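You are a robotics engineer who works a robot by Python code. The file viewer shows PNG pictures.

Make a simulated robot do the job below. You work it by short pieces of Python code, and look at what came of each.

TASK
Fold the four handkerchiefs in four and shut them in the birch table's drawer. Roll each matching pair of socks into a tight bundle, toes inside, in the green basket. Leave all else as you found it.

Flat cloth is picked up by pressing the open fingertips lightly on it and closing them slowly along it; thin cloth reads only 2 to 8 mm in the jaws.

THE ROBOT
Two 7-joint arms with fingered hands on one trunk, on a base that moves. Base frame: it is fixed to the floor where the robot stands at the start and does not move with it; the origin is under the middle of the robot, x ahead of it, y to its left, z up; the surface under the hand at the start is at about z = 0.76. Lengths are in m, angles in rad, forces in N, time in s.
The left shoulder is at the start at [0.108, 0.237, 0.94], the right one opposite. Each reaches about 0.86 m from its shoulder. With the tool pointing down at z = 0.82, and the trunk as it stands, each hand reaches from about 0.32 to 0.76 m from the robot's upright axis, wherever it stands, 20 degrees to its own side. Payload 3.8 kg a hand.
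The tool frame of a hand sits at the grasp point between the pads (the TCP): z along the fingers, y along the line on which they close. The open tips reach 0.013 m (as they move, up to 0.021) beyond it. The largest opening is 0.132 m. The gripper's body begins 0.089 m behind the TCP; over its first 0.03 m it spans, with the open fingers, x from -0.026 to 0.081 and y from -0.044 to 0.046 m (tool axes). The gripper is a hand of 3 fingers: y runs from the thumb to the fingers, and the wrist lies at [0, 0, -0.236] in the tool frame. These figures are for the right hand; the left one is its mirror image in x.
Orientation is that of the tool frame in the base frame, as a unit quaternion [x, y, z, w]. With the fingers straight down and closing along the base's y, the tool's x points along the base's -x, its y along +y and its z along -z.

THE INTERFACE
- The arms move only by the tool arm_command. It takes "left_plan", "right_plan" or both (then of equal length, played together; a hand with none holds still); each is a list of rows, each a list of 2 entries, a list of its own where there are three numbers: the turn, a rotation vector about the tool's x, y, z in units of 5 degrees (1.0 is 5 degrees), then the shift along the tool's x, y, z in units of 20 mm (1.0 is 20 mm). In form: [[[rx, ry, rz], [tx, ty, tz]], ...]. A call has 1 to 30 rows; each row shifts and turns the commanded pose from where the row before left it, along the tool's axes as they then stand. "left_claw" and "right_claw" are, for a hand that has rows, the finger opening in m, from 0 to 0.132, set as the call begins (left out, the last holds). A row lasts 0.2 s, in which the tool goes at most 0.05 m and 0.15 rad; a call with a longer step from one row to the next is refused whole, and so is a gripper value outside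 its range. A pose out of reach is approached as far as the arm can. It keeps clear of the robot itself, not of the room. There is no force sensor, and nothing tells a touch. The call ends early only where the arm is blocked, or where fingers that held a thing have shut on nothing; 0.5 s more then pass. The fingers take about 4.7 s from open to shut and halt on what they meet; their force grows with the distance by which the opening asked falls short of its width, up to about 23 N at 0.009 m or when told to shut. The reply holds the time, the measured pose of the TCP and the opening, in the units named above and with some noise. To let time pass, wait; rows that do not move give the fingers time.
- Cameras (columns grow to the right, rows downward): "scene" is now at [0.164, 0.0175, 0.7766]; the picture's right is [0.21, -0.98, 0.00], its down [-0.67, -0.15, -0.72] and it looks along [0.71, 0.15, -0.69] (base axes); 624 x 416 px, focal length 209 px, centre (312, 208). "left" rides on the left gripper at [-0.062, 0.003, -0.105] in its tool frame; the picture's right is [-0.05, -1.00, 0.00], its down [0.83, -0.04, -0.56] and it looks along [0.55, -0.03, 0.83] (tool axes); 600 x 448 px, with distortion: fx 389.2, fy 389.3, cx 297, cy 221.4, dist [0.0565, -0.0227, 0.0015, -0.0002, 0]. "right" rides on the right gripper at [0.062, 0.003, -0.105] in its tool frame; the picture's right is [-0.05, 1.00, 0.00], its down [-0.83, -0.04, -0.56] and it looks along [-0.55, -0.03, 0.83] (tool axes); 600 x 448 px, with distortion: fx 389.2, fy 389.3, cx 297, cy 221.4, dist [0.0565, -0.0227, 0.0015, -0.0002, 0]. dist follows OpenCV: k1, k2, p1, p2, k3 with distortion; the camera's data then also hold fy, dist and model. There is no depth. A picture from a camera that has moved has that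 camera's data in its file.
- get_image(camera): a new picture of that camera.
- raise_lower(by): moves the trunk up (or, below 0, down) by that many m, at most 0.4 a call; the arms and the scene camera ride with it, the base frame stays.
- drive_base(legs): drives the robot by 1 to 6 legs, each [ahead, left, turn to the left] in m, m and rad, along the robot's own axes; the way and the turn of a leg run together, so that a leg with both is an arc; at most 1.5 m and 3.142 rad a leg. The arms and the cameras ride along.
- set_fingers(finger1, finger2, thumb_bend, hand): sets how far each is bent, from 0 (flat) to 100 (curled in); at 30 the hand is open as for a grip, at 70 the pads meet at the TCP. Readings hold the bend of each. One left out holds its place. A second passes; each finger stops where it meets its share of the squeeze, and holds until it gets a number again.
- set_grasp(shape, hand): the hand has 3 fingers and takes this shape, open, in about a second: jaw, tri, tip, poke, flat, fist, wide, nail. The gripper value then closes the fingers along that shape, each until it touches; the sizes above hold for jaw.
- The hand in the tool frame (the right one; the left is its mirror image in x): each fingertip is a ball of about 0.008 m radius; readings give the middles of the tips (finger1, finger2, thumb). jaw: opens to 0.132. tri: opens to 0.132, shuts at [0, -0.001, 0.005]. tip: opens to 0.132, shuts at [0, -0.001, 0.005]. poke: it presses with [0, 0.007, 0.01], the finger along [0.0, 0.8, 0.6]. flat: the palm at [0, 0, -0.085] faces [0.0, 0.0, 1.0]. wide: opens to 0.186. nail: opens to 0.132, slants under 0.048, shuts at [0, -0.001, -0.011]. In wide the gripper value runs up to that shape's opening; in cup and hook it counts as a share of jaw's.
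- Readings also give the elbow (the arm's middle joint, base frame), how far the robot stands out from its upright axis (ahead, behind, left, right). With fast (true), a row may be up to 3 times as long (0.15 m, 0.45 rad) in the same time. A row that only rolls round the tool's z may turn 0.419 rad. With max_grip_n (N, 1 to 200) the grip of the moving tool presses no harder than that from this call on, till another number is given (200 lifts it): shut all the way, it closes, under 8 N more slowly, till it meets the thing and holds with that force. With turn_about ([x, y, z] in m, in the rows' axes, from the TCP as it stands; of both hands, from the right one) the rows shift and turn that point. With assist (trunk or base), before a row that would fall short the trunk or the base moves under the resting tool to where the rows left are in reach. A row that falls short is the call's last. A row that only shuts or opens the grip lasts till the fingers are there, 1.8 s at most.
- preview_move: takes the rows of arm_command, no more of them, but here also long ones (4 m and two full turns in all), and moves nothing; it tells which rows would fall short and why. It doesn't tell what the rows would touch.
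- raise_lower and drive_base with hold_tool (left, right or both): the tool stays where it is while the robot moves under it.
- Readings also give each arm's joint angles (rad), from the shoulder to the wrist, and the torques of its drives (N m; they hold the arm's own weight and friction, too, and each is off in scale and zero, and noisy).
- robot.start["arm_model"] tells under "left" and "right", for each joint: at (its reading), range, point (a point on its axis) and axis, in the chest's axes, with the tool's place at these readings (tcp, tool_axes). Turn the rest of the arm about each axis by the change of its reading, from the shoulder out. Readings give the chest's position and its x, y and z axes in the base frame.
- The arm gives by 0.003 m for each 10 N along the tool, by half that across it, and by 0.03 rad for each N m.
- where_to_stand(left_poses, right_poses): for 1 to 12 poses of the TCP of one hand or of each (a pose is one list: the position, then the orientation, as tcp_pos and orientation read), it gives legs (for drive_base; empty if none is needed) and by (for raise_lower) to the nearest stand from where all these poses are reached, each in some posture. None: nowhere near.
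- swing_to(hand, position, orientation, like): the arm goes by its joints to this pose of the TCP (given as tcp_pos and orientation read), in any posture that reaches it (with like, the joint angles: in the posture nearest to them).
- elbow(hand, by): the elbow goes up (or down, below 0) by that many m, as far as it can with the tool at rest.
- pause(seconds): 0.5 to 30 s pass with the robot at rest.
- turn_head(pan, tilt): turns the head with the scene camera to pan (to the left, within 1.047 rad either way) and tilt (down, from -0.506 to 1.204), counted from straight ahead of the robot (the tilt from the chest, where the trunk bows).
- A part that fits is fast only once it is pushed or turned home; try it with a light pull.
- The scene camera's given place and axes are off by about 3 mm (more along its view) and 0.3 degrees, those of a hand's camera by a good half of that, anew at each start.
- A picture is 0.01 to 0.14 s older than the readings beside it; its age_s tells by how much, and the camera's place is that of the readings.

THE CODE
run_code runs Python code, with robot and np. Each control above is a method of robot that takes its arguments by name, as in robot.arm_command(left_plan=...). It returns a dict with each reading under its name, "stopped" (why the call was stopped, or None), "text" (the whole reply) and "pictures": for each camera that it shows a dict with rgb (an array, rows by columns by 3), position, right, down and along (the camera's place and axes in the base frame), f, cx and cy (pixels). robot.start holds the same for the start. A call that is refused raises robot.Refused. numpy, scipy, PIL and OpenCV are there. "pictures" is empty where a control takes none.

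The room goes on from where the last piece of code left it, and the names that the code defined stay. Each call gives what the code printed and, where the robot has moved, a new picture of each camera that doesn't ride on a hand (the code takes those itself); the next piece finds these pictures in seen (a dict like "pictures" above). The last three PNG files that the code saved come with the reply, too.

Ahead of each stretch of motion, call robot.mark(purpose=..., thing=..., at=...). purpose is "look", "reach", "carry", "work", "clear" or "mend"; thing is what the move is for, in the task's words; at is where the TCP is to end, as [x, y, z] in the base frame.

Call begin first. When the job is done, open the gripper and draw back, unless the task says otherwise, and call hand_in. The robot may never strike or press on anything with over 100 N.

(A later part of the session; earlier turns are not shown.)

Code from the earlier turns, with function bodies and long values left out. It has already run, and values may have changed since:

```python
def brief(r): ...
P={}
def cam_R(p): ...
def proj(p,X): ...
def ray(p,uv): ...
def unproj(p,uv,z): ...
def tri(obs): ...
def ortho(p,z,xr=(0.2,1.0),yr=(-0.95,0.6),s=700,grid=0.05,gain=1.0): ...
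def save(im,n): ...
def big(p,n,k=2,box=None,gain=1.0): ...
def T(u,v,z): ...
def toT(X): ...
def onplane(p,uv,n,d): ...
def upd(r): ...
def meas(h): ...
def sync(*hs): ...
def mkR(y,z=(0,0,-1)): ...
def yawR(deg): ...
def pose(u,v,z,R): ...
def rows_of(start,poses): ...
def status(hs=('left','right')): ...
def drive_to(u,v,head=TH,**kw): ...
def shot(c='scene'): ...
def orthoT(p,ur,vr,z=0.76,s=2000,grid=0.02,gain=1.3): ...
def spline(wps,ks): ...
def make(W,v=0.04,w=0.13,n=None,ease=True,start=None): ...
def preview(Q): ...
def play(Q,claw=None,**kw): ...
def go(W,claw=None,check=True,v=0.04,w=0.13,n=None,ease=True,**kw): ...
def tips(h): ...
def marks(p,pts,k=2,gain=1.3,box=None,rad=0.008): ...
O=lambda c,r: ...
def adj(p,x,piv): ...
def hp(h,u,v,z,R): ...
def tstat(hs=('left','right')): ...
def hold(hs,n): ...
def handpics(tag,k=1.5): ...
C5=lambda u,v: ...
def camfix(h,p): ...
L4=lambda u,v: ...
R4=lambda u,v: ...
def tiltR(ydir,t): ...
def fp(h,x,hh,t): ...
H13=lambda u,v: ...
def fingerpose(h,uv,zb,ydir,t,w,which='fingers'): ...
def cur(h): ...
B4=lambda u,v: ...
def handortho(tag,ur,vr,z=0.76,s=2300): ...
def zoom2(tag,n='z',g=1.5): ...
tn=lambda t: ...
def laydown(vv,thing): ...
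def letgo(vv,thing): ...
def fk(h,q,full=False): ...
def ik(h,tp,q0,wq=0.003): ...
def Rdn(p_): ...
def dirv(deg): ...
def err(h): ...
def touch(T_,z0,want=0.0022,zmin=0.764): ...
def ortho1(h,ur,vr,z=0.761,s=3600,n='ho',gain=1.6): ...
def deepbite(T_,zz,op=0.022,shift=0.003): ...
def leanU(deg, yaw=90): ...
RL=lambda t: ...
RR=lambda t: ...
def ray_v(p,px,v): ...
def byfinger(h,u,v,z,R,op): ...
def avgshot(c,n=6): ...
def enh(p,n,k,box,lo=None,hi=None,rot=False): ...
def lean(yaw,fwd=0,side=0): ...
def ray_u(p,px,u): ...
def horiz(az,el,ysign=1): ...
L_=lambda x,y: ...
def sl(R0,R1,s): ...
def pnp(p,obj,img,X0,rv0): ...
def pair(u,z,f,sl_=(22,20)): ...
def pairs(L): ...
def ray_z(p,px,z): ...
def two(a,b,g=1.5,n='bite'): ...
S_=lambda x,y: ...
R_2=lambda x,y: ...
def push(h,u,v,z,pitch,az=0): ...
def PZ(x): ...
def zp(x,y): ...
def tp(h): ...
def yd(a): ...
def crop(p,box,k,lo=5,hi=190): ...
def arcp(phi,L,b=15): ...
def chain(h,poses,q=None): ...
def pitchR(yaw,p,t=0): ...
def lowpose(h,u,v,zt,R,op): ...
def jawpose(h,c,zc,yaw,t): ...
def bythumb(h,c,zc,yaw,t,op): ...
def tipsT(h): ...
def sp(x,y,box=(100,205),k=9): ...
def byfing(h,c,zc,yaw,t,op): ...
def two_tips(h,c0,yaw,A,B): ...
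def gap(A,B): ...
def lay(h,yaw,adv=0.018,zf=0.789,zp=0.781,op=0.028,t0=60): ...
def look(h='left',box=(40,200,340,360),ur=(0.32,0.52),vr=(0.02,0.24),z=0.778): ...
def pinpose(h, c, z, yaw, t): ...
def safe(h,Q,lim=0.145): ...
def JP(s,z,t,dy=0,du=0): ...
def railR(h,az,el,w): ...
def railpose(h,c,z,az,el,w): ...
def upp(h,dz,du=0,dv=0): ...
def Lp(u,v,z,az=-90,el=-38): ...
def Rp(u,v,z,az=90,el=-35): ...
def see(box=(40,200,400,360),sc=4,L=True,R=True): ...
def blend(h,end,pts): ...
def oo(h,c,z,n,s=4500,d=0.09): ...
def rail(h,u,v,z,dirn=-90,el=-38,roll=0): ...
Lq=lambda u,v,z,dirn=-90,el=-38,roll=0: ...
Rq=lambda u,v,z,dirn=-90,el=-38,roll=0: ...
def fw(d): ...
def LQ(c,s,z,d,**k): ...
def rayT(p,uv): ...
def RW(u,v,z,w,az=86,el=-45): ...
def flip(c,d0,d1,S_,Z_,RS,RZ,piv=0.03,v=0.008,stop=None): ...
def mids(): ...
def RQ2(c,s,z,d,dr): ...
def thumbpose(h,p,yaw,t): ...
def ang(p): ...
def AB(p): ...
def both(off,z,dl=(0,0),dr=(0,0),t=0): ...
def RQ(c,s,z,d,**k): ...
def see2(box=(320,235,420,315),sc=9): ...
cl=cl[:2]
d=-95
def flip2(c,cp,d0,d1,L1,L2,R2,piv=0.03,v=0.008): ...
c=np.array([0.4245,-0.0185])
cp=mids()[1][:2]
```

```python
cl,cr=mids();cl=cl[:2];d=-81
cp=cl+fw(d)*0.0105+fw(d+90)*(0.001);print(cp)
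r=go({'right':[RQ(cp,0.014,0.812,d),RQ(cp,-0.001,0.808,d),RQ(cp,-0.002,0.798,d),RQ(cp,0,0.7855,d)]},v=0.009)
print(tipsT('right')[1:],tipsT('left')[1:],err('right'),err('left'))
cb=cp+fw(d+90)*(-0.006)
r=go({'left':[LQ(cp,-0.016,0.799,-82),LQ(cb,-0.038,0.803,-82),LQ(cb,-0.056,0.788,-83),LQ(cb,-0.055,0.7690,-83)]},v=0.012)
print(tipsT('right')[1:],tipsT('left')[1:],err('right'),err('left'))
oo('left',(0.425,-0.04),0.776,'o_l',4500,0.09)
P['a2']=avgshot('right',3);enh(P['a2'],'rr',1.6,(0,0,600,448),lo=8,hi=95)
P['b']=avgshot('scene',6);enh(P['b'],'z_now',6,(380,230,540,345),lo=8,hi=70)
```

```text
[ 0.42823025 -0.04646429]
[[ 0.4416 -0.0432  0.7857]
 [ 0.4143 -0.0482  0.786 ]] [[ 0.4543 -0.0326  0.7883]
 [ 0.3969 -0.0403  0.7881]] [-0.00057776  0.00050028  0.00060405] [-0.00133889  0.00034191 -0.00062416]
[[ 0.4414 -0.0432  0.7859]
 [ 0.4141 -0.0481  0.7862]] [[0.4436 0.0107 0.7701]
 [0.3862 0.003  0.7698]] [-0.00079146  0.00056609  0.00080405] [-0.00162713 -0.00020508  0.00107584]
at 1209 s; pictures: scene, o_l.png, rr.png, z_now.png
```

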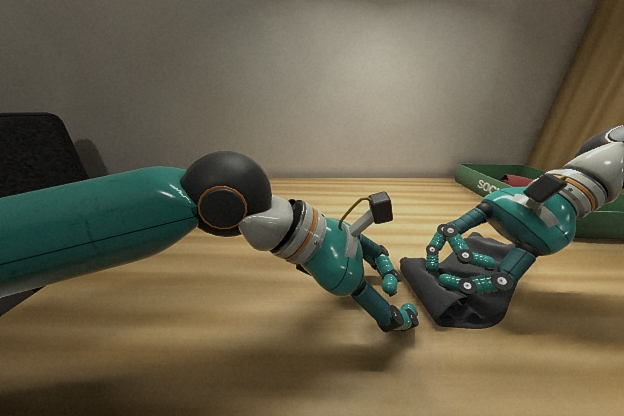

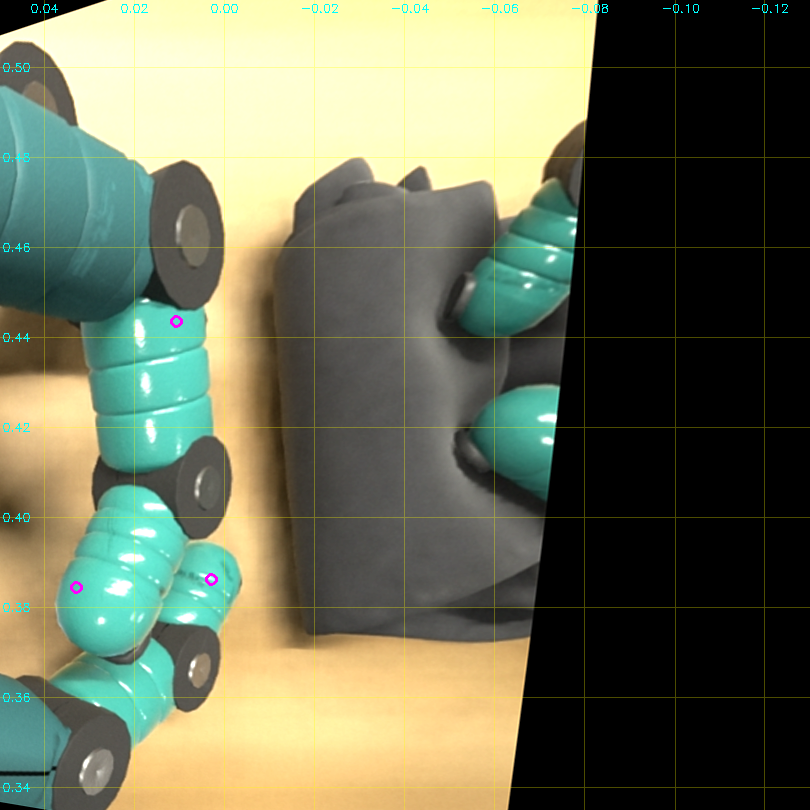

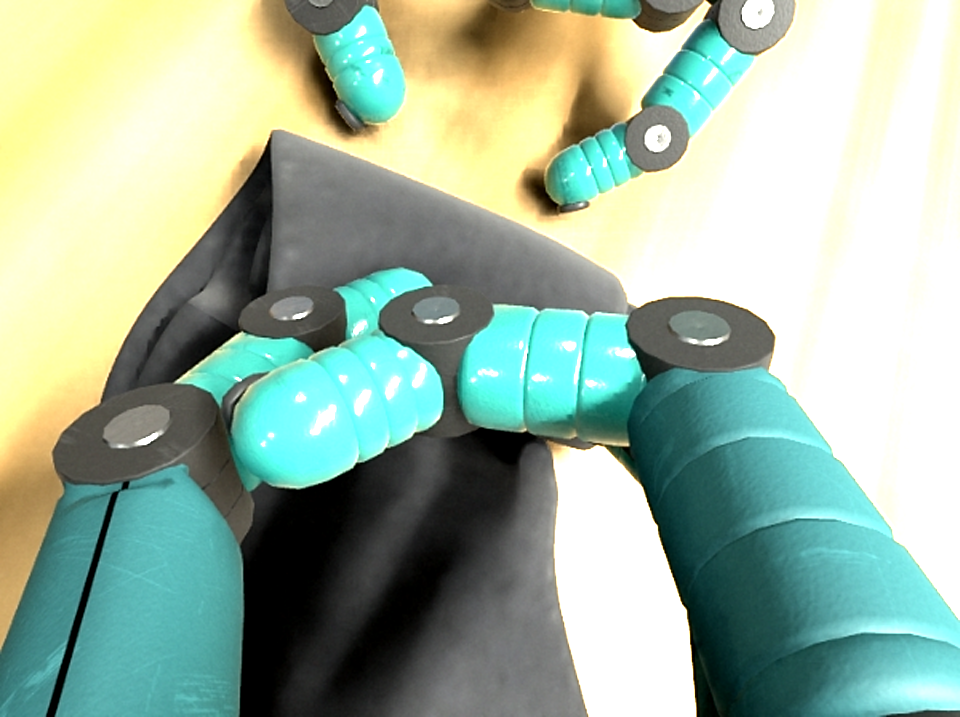

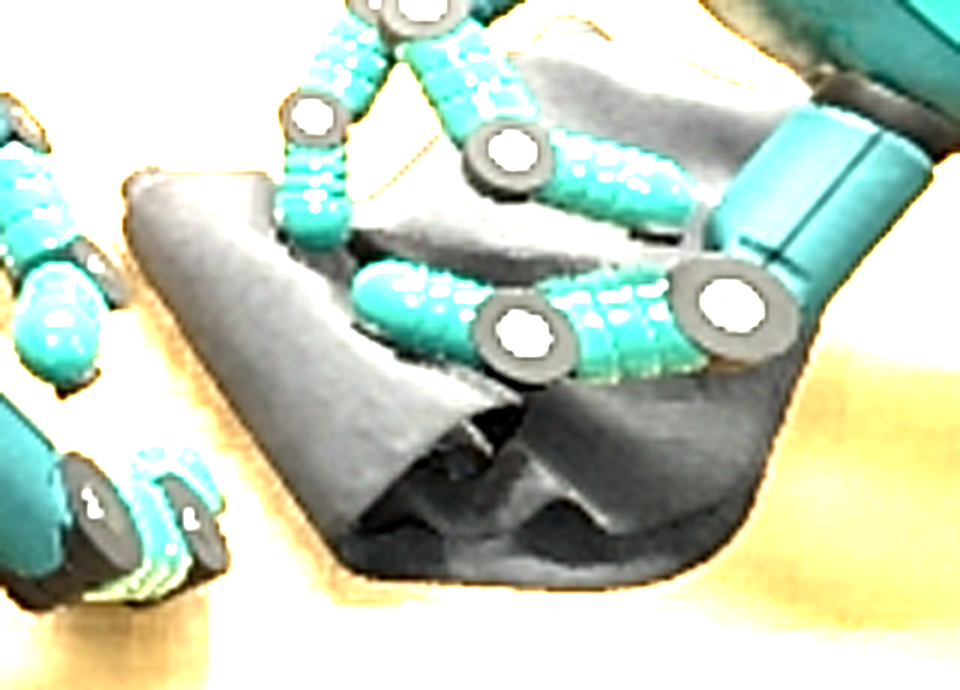

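```python
c=np.array([0.4235,-0.046]);cp=mids()[1][:2]
robot.mark(purpose='work',thing='dark socks',at=list(T(0.43,-0.07,0.793)))
flip2(c,cp,-84,-68,[(-0.033,0.7694),(-0.0275,0.776),(-0.022,0.787),(-0.0165,0.797)],[(-0.012,0.801),(-0.003,0.8025),(0.007,0.7995),(0.012,0.7925)],[(0.006,0.7895),(0.021,0.790),(0.039,0.792),(0.055,0.808)])
oo('left',(0.44,-0.085),0.785,'o_l',4500,0.09)
P['a2']=avgshot('right',3);enh(P['a2'],'rr',1.6,(0,0,600,448),lo=8,hi=95)
oo('right',(0.44,-0.085),0.785,'o_r',4500,0.09)
```

```text
[[ 0.4614 -0.0895  0.8083]
 [ 0.4349 -0.1017  0.8079]] [[ 0.4566 -0.0535  0.7923]
 [ 0.4022 -0.076   0.7915]] [-0.00048715  0.00046827  0.00020405] [-0.0011316   0.00057656 -0.00032416]
at 1214 s; pictures: scene, o_l.png, rr.png, o_r.png
```

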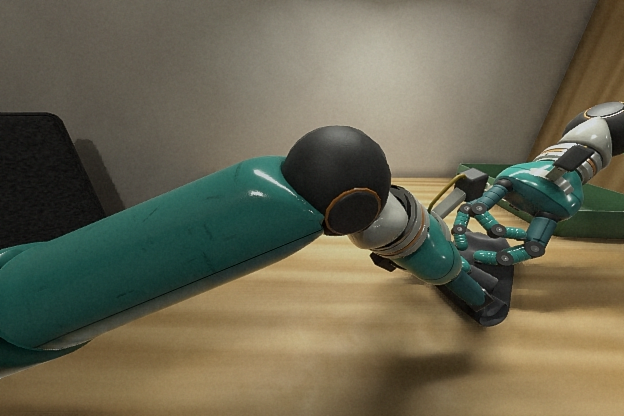

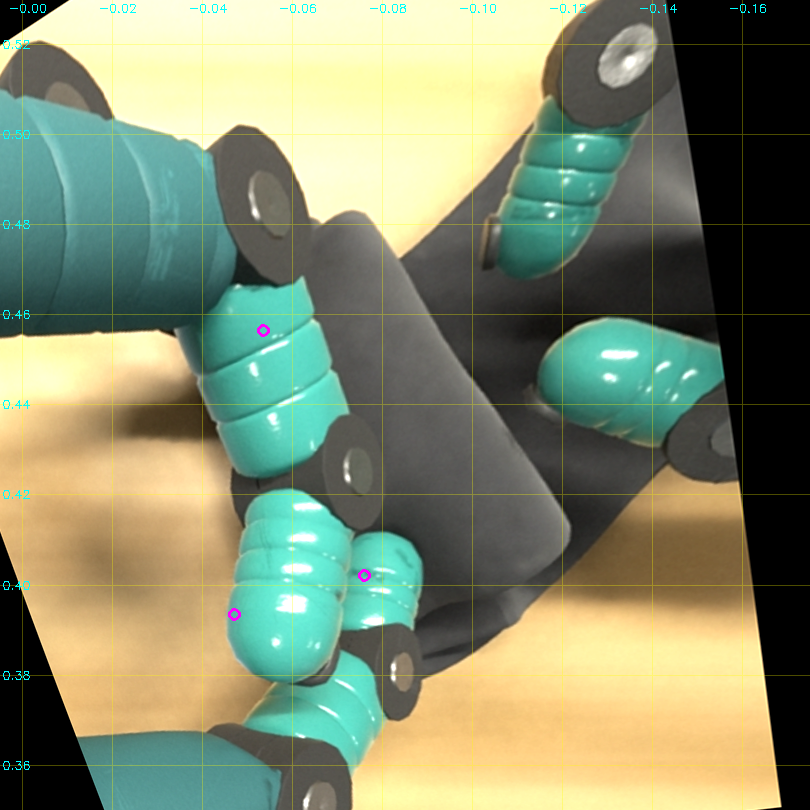

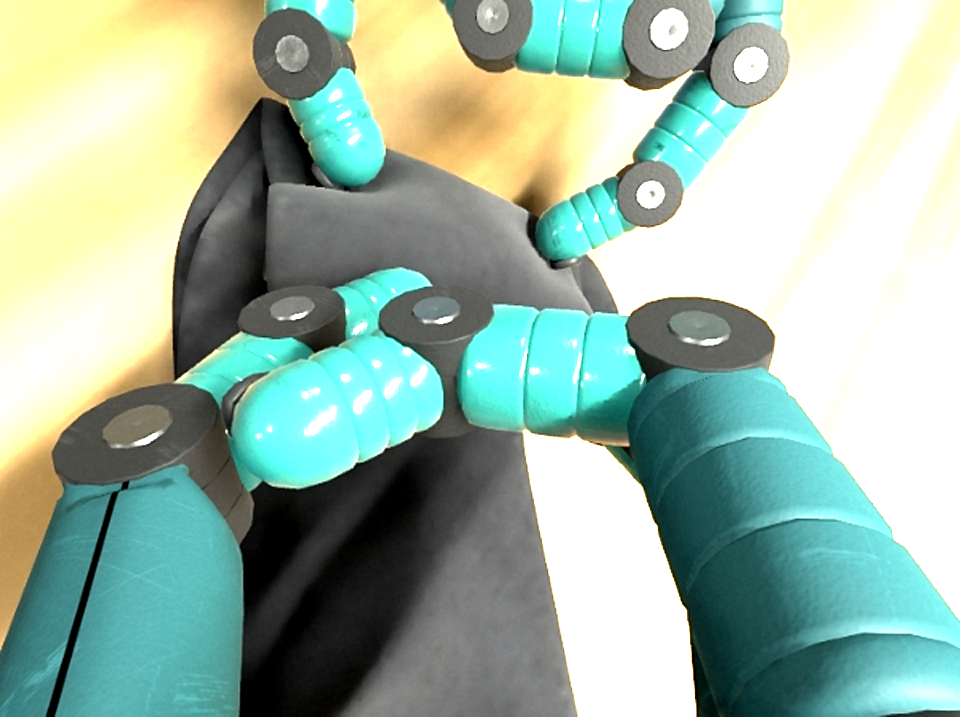

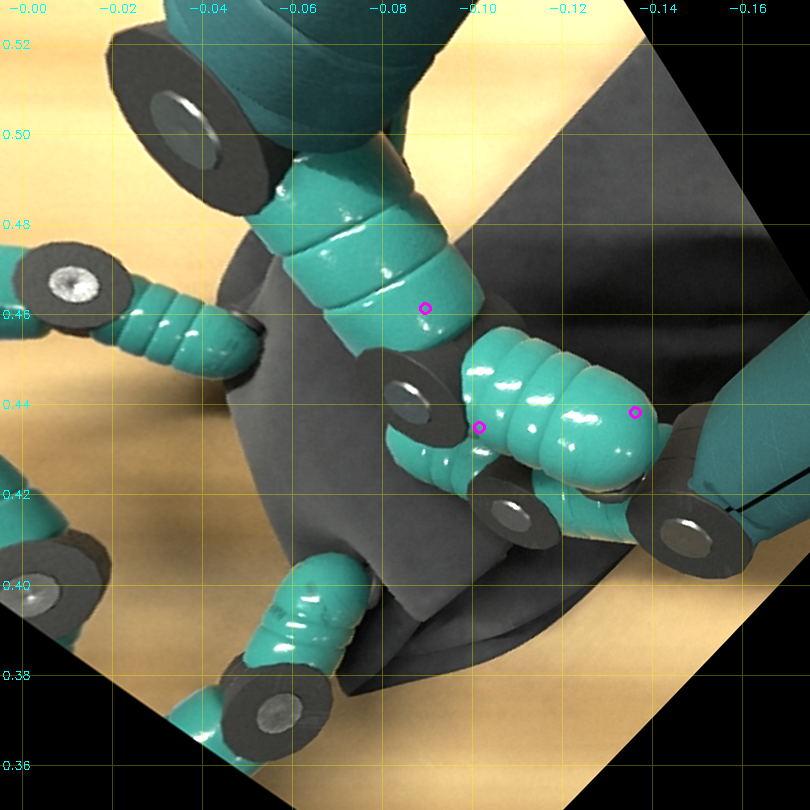

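```python
robot.mark(purpose='work',thing='dark socks',at=list(T(0.43,-0.065,0.792)))
r=drive_to(0.022,-0.15,hold_tool='both')
print(tipsT('left')[1:],tipsT('right')[1:],r['stopped'])
oo('left',(0.44,-0.085),0.787,'o_l',4500,0.09)
oo('right',(0.44,-0.085),0.787,'o_r',4500,0.09)
P['b']=avgshot('scene',6);enh(P['b'],'z_now',5,(190,200,400,340),lo=8,hi=80)
```

```text
base uv [ 0.022 -0.149  0.   ] head 0.1
[[ 0.4569 -0.0536  0.7922]
 [ 0.4025 -0.0761  0.7916]] [[ 0.4613 -0.0896  0.8086]
 [ 0.4348 -0.1016  0.8082]] None
at 1220 s; pictures: scene, o_l.png, o_r.png, z_now.png
```

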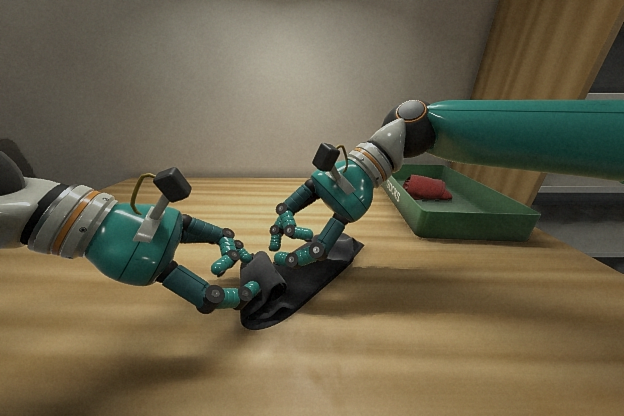

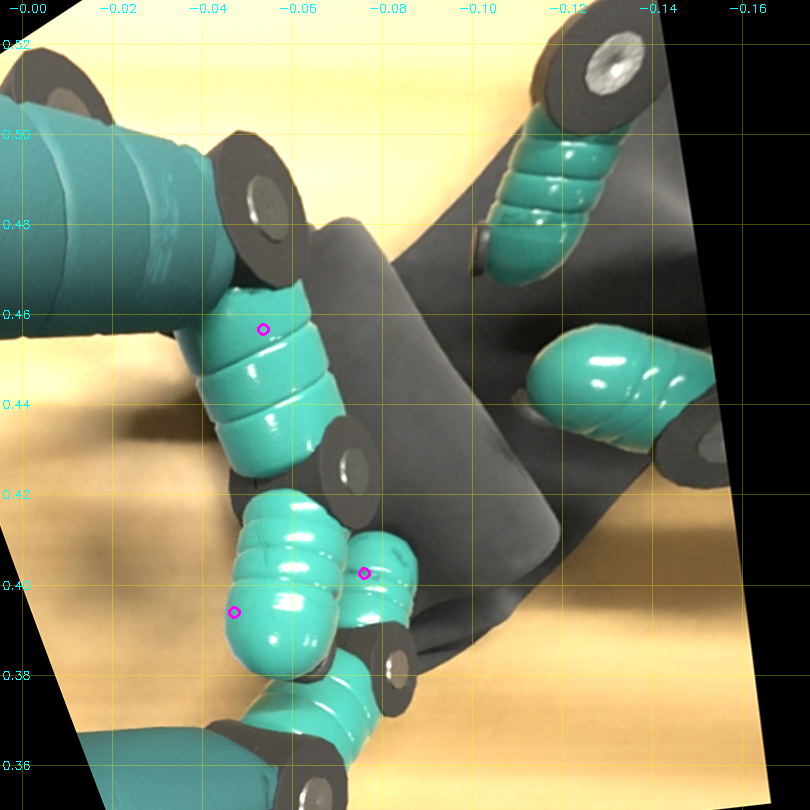

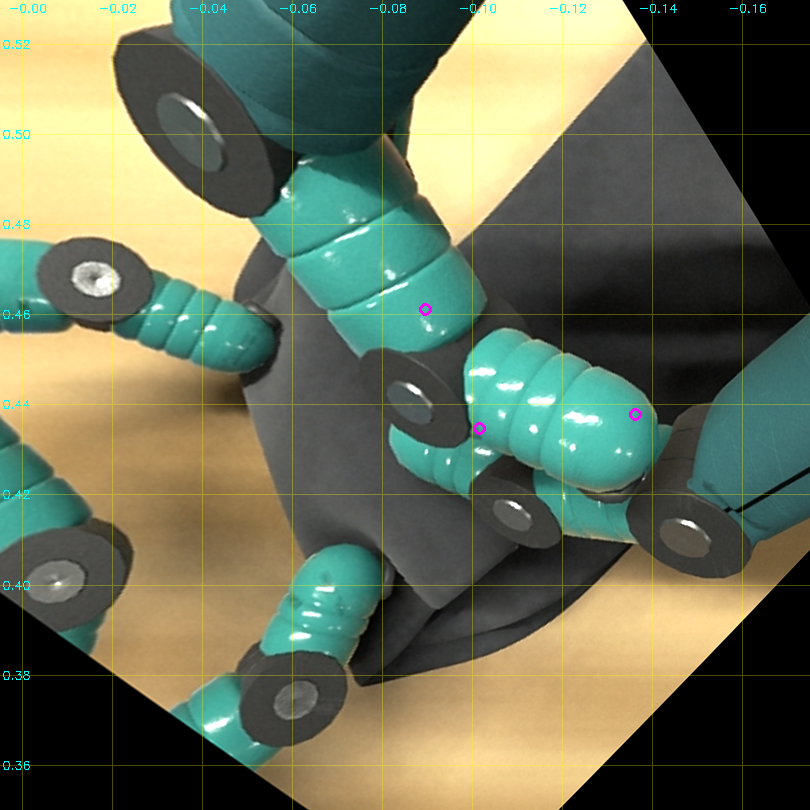

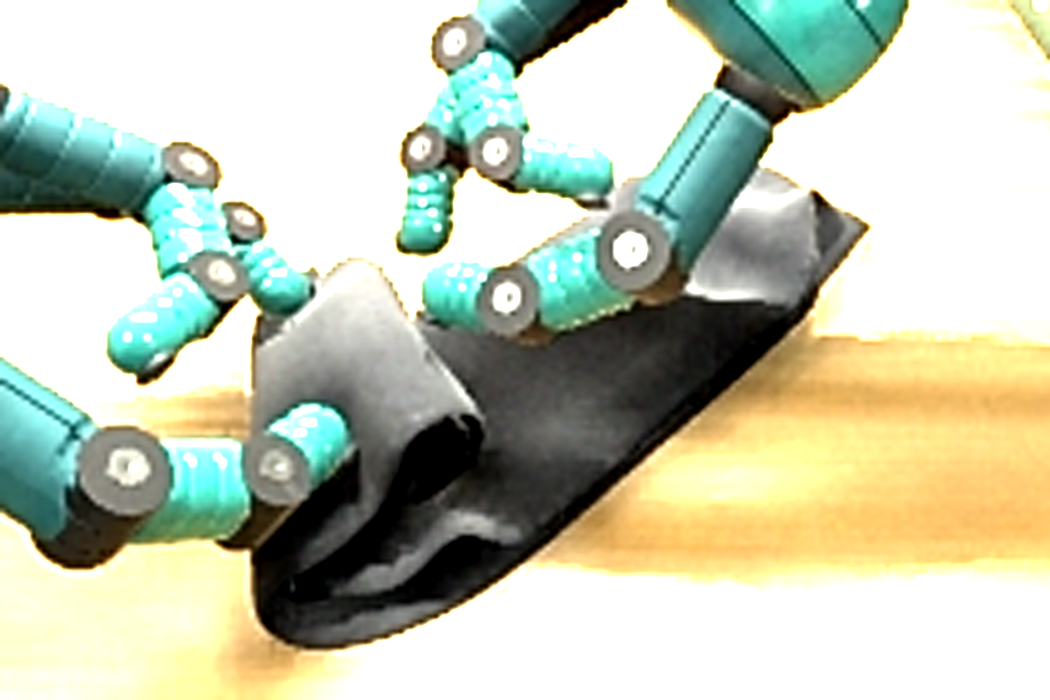

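```python
cl,cr=mids();cl=cl[:2];d=-62
cp=cl+fw(d)*0.019+fw(d+90)*(0.002);print(cp)
r=go({'right':[RQ(cp,0.010,0.814,d),RQ(cp,-0.002,0.811,d),RQ(cp,-0.002,0.801,d),RQ(cp,0,0.788,d)]},v=0.009)
print(tipsT('right')[1:],tipsT('left')[1:],err('right'),err('left'))
cb=cp+fw(d+90)*(-0.009)
r=go({'left':[LQ(cl,-0.005,0.803,-67),LQ(cb,-0.044,0.806,-67),LQ(cb,-0.060,0.789,-67),LQ(cb,-0.059,0.7692,-67)]},v=0.012)
print(tipsT('right')[1:],tipsT('left')[1:],err('right'),err('left'))
oo('left',(0.43,-0.07),0.778,'o_l',4500,0.09)
P['a2']=avgshot('right',3);enh(P['a2'],'rr',1.6,(0,0,600,448),lo=8,hi=95)
P['b']=avgshot('scene',6);enh(P['b'],'z_now',5,(190,200,400,340),lo=8,hi=80)
```

```text
[ 0.44038585 -0.08068706]
[[ 0.4532 -0.0725  0.7882]
 [ 0.4282 -0.0874  0.7878]] [[ 0.4568 -0.054   0.7922]
 [ 0.4024 -0.0765  0.7916]] [6.91289925e-05 8.91631971e-05 1.04049934e-04] [-3.29681871e-05 -4.10990388e-04  0.00000000e+00]
[[ 0.4529 -0.0725  0.7886]
 [ 0.4278 -0.0874  0.7882]] [[ 0.4361 -0.0199  0.7701]
 [ 0.3828 -0.0428  0.7703]] [-0.00024322  0.00013855  0.00050405] [-0.00083026 -0.00082984  0.00087584]
at 1224 s; pictures: scene, o_l.png, rr.png, z_now.png
```

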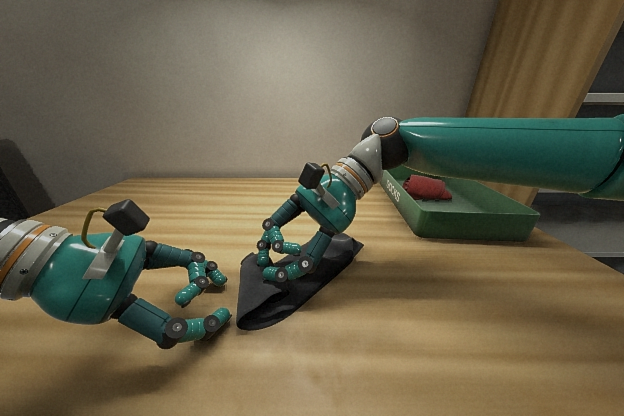

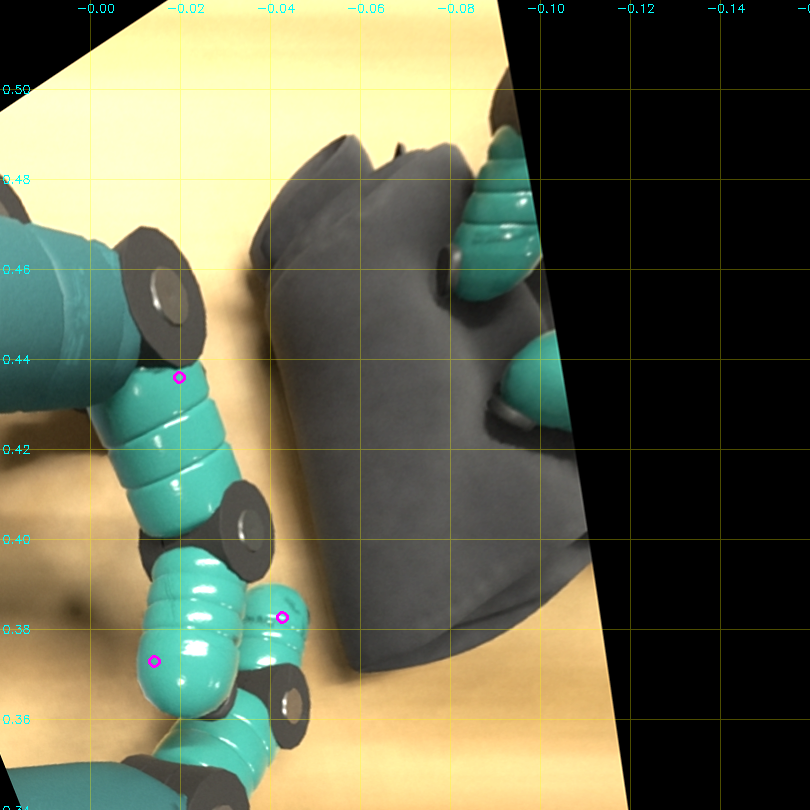

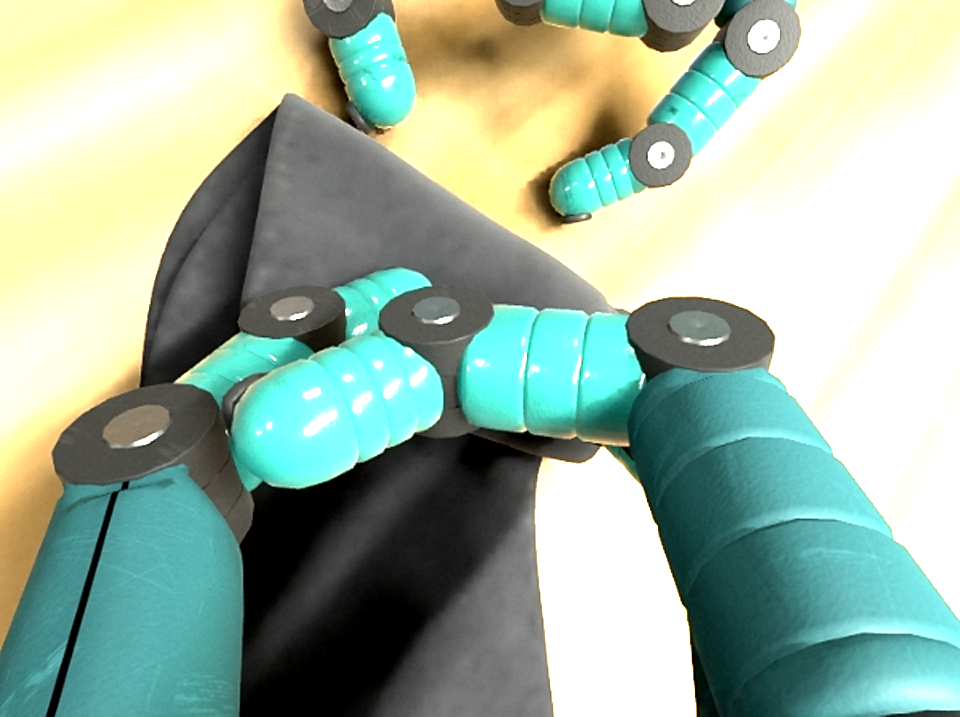

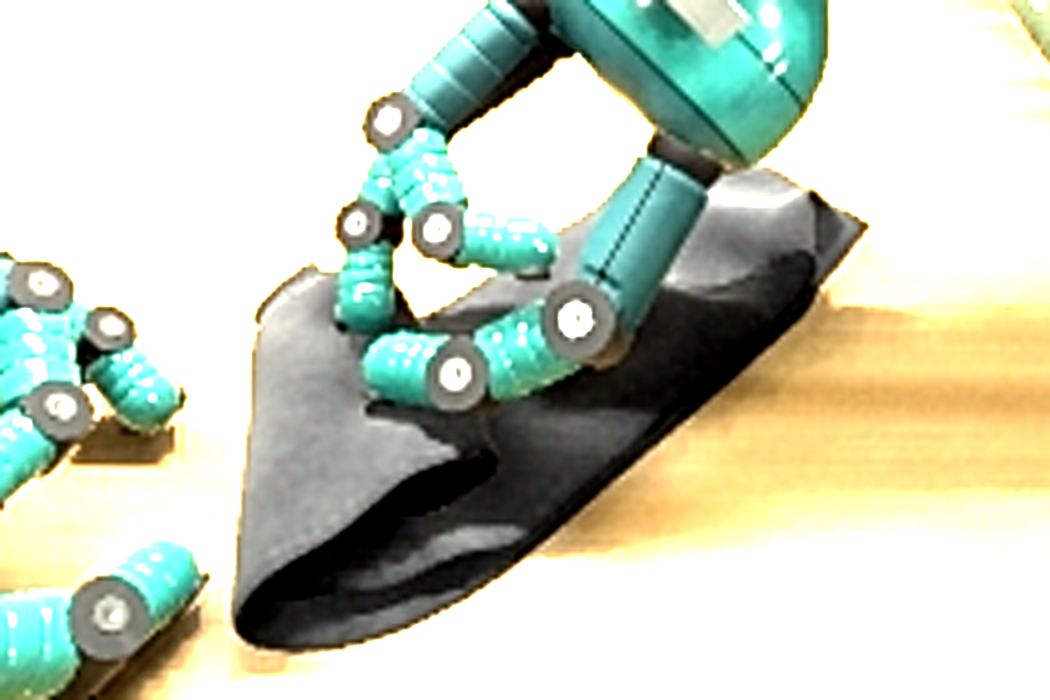

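```python
cp=mids()[1][:2];c=cp+fw(18)*(-0.012)
robot.mark(purpose='work',thing='dark socks',at=list(T(0.44,-0.10,0.796)))
flip2(c,cp,-73,-61,[(-0.039,0.7694),(-0.033,0.776),(-0.026,0.787),(-0.018,0.798)],[(-0.011,0.803),(0.000,0.805),(0.011,0.802),(0.017,0.7945)],[(0.006,0.7915),(0.022,0.792),(0.041,0.794),(0.058,0.811)])
oo('left',(0.455,-0.115),0.788,'o_l',4500,0.09)
oo('right',(0.455,-0.115),0.788,'o_r',4500,0.09)
P['b']=avgshot('scene',6);enh(P['b'],'z_now',5,(200,200,410,340),lo=8,hi=80)
```

```text
[[ 0.4804 -0.1243  0.8107]
 [ 0.4558 -0.1378  0.8108]] [[ 0.4647 -0.0899  0.7948]
 [ 0.4142 -0.1183  0.7951]] [-0.0004797  -0.00018342  0.00010405] [-9.83663297e-04 -4.24513524e-05  2.75835854e-04]
at 1229 s; pictures: scene, o_l.png, o_r.png, z_now.png
```

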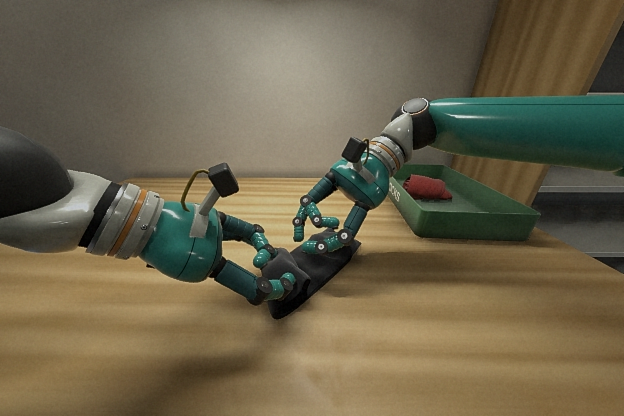

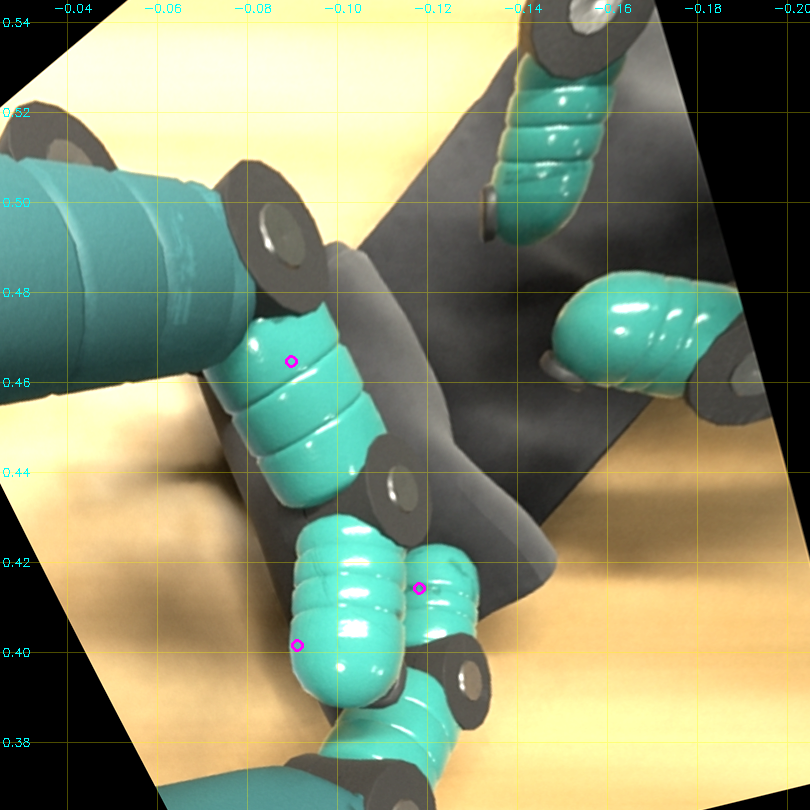

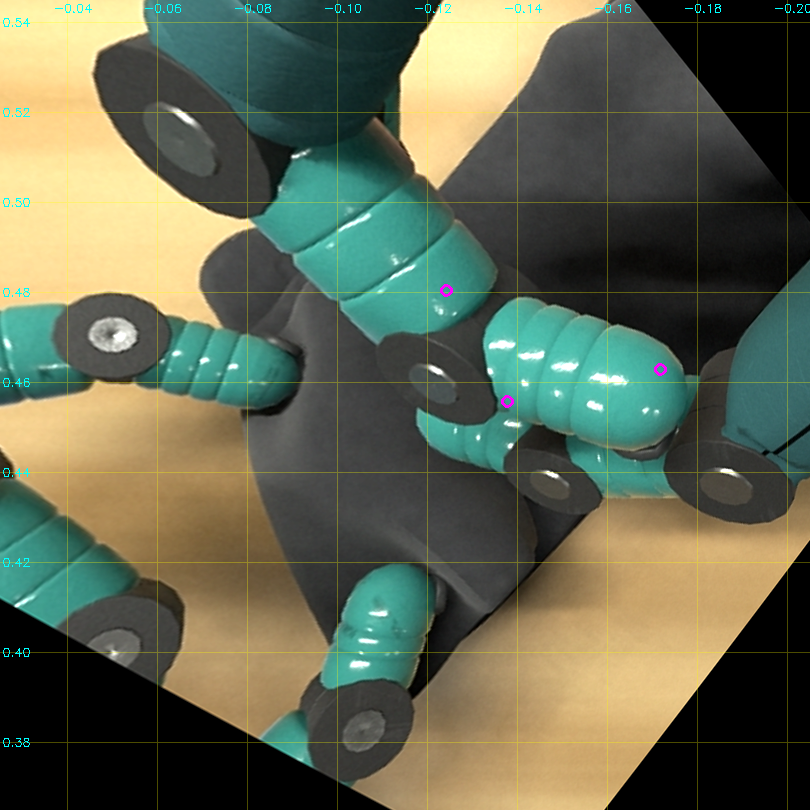

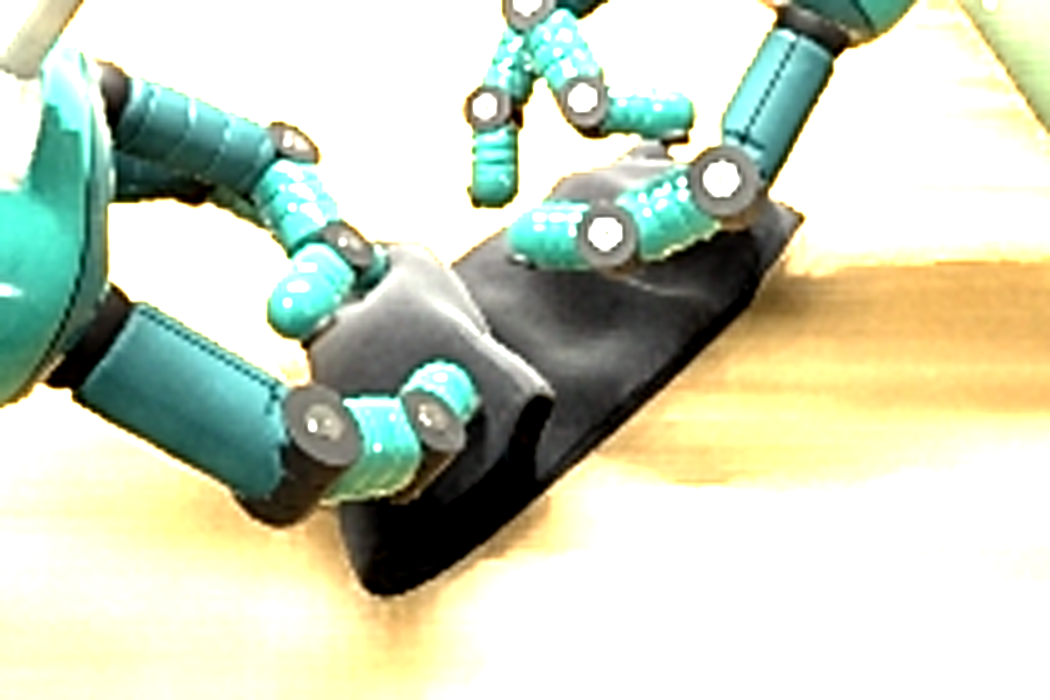

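```python
import inspect
print(tipsT('left'),tipsT('right'))
print(mids())
```

```text
[[ 0.4016 -0.0912  0.8344]
 [ 0.4647 -0.0899  0.7948]
 [ 0.4142 -0.1183  0.7951]] [[ 0.463  -0.1717  0.8459]
 [ 0.4804 -0.1243  0.8107]
 [ 0.4558 -0.1378  0.8108]]
(array([ 0.43945, -0.1041 ,  0.79495]), array([ 0.4681 , -0.13105,  0.81075]))
at 1229 s; pictures: none, as the robot has not moved
```

```python
see2()
```

```text
at 1229 s; pictures: rr.png, ll.png, z_now.png
```

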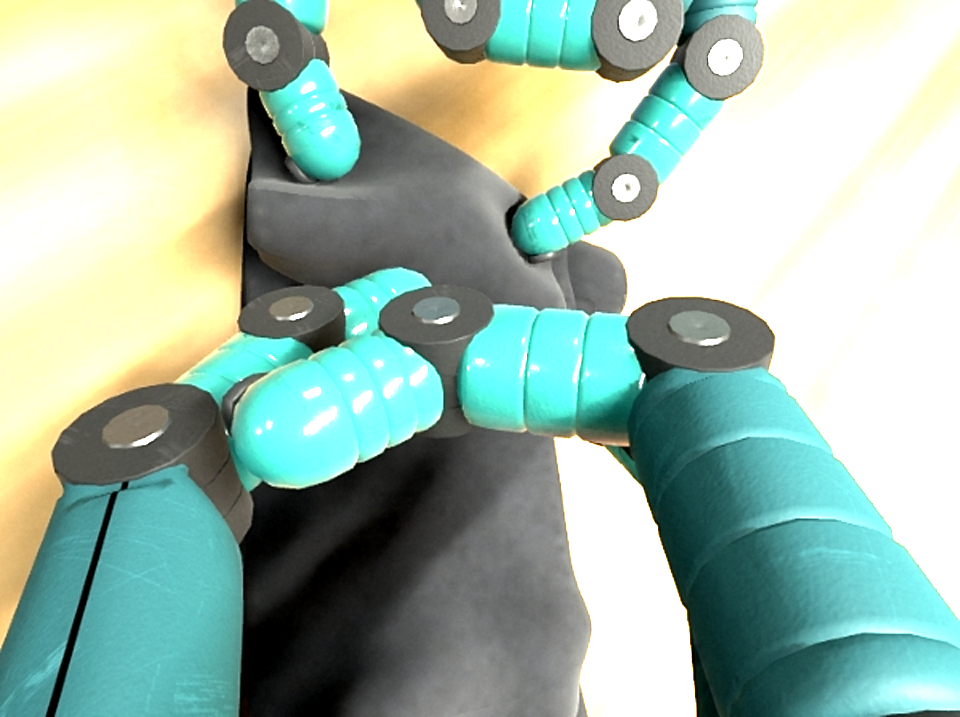

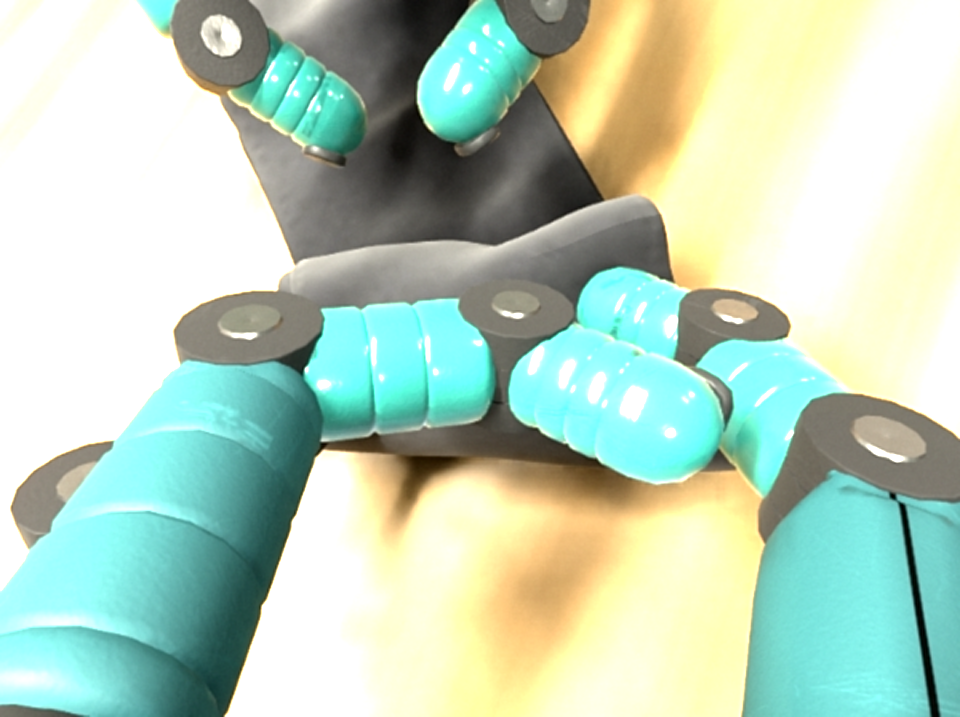

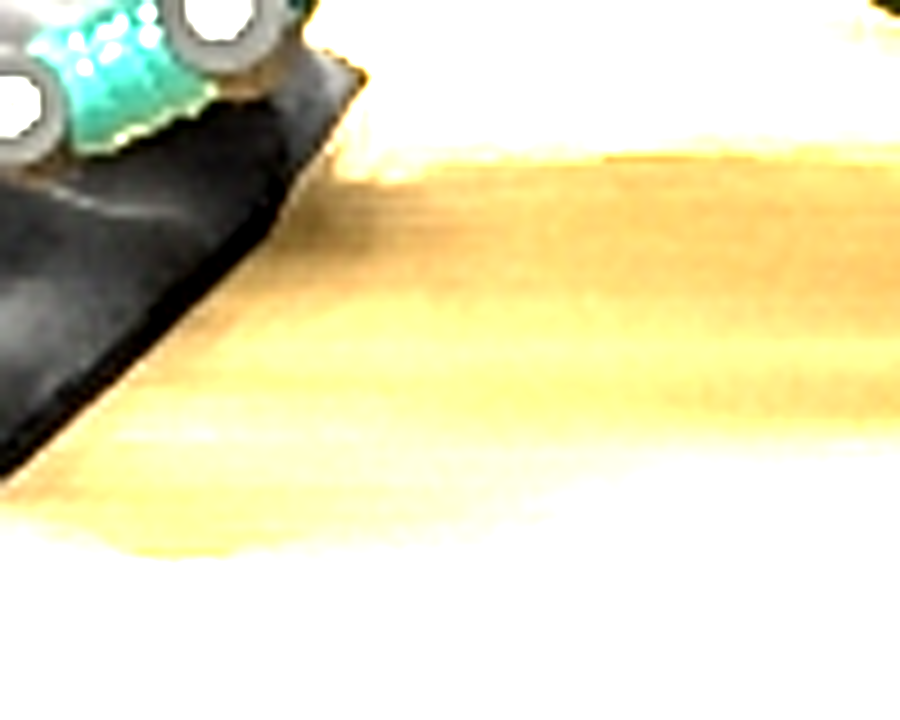

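```python
d=-61;lm=mids()[0][:2]
pe=lm+fw(d)*0.010
robot.mark(purpose='work',thing='dark socks',at=list(T(pe[0],pe[1],0.791)))
r=go({'right':[RQ(lm,0.028,0.815,d),RQ(lm,0.016,0.812,d),RQ(lm,0.011,0.803,d),RQ(lm,0.010,0.791,d)]},v=0.012)
print(tipsT('right')[1:],tipsT('left')[1:],err('right'),err('left'))
see2((240,215,400,335),6)
```

```text
[[ 0.4566 -0.1062  0.7911]
 [ 0.4319 -0.1197  0.7911]] [[ 0.4646 -0.09    0.7949]
 [ 0.4141 -0.1184  0.7952]] [-0.00020855  0.00010674  0.00050405] [-0.00106589 -0.00015751  0.00037584]
at 1231 s; pictures: scene, rr.png, ll.png, z_now.png
```

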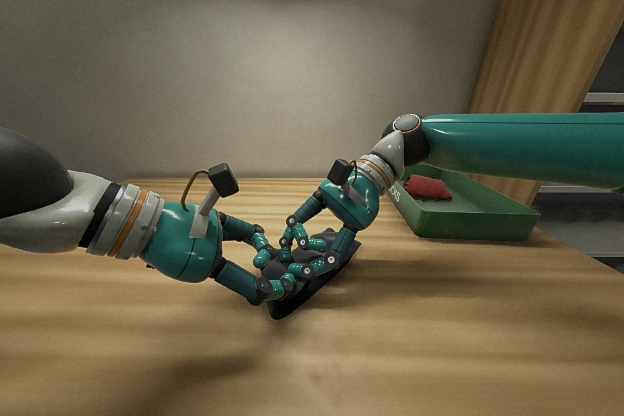

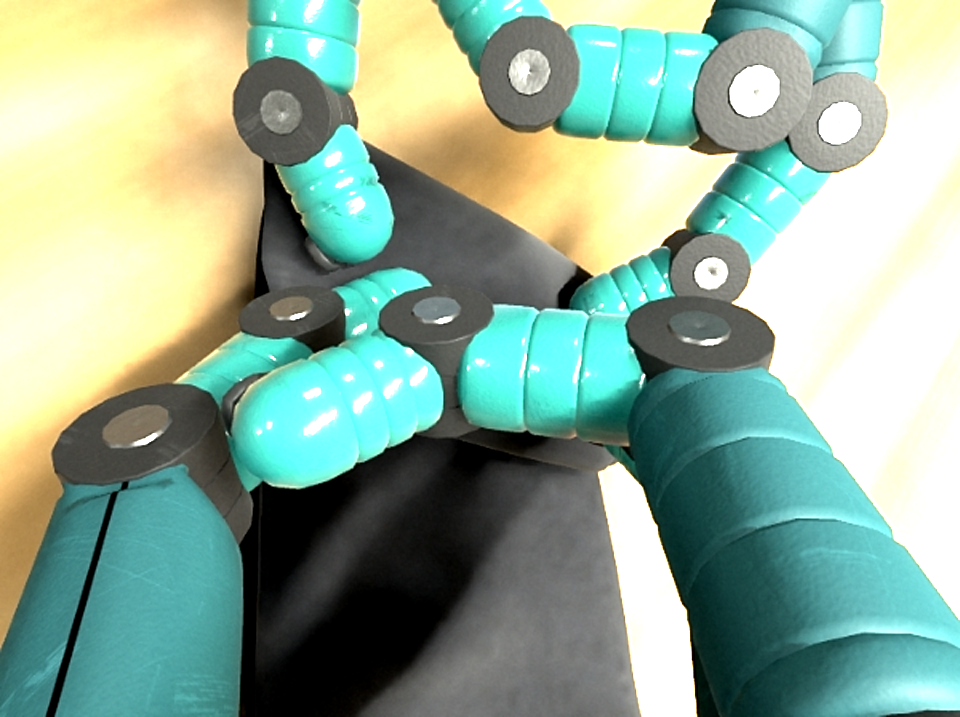

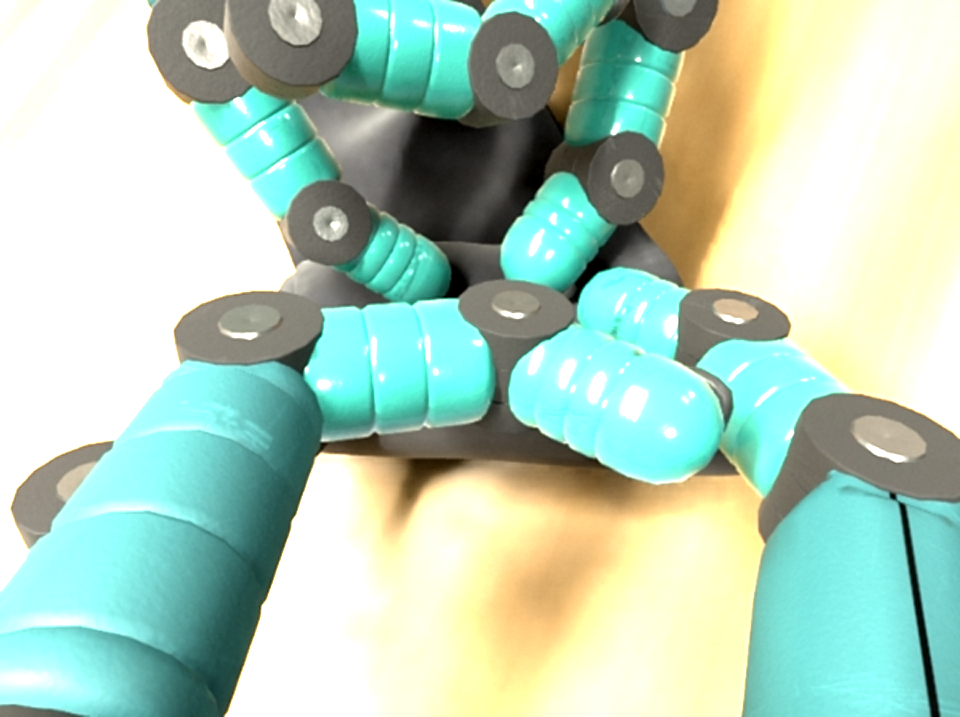

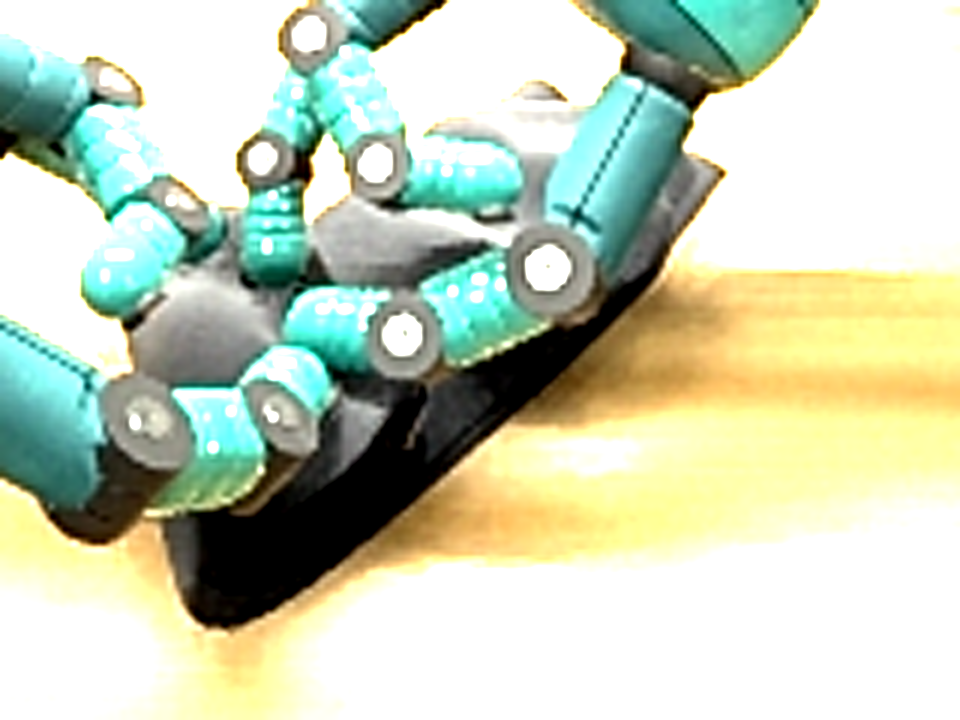

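```python
cp=mids()[1][:2].copy();d0=-66
c=cp+fw(d0+90)*(-0.010)
e=c+fw(d0)*-0.058
robot.mark(purpose='work',thing='dark socks',at=list(T(e[0],e[1],0.769)))
lm=mids()[0][:2]
r=go({'left':[LQ(lm,-0.003,0.805,-61),LQ(lm,-0.016,0.813,-62),LQ(c,-0.046,0.806,-64),LQ(c,-0.057,0.785,d0),LQ(c,-0.058,0.7694,d0)]},v=0.014)
print(tipsT('right')[1:],tipsT('left')[1:],err('right'),err('left'))
see2((240,225,400,345),6)
oo('left',cp,0.775,'ol')
```

```text
[[ 0.4566 -0.1062  0.7913]
 [ 0.432  -0.1197  0.7914]] [[ 0.4379 -0.0526  0.77  ]
 [ 0.3851 -0.0766  0.7701]] [-0.00010991  0.00012316  0.00070405] [-0.00086974 -0.00070162  0.00047584]
at 1233 s; pictures: scene, ll.png, z_now.png, ol.png
```

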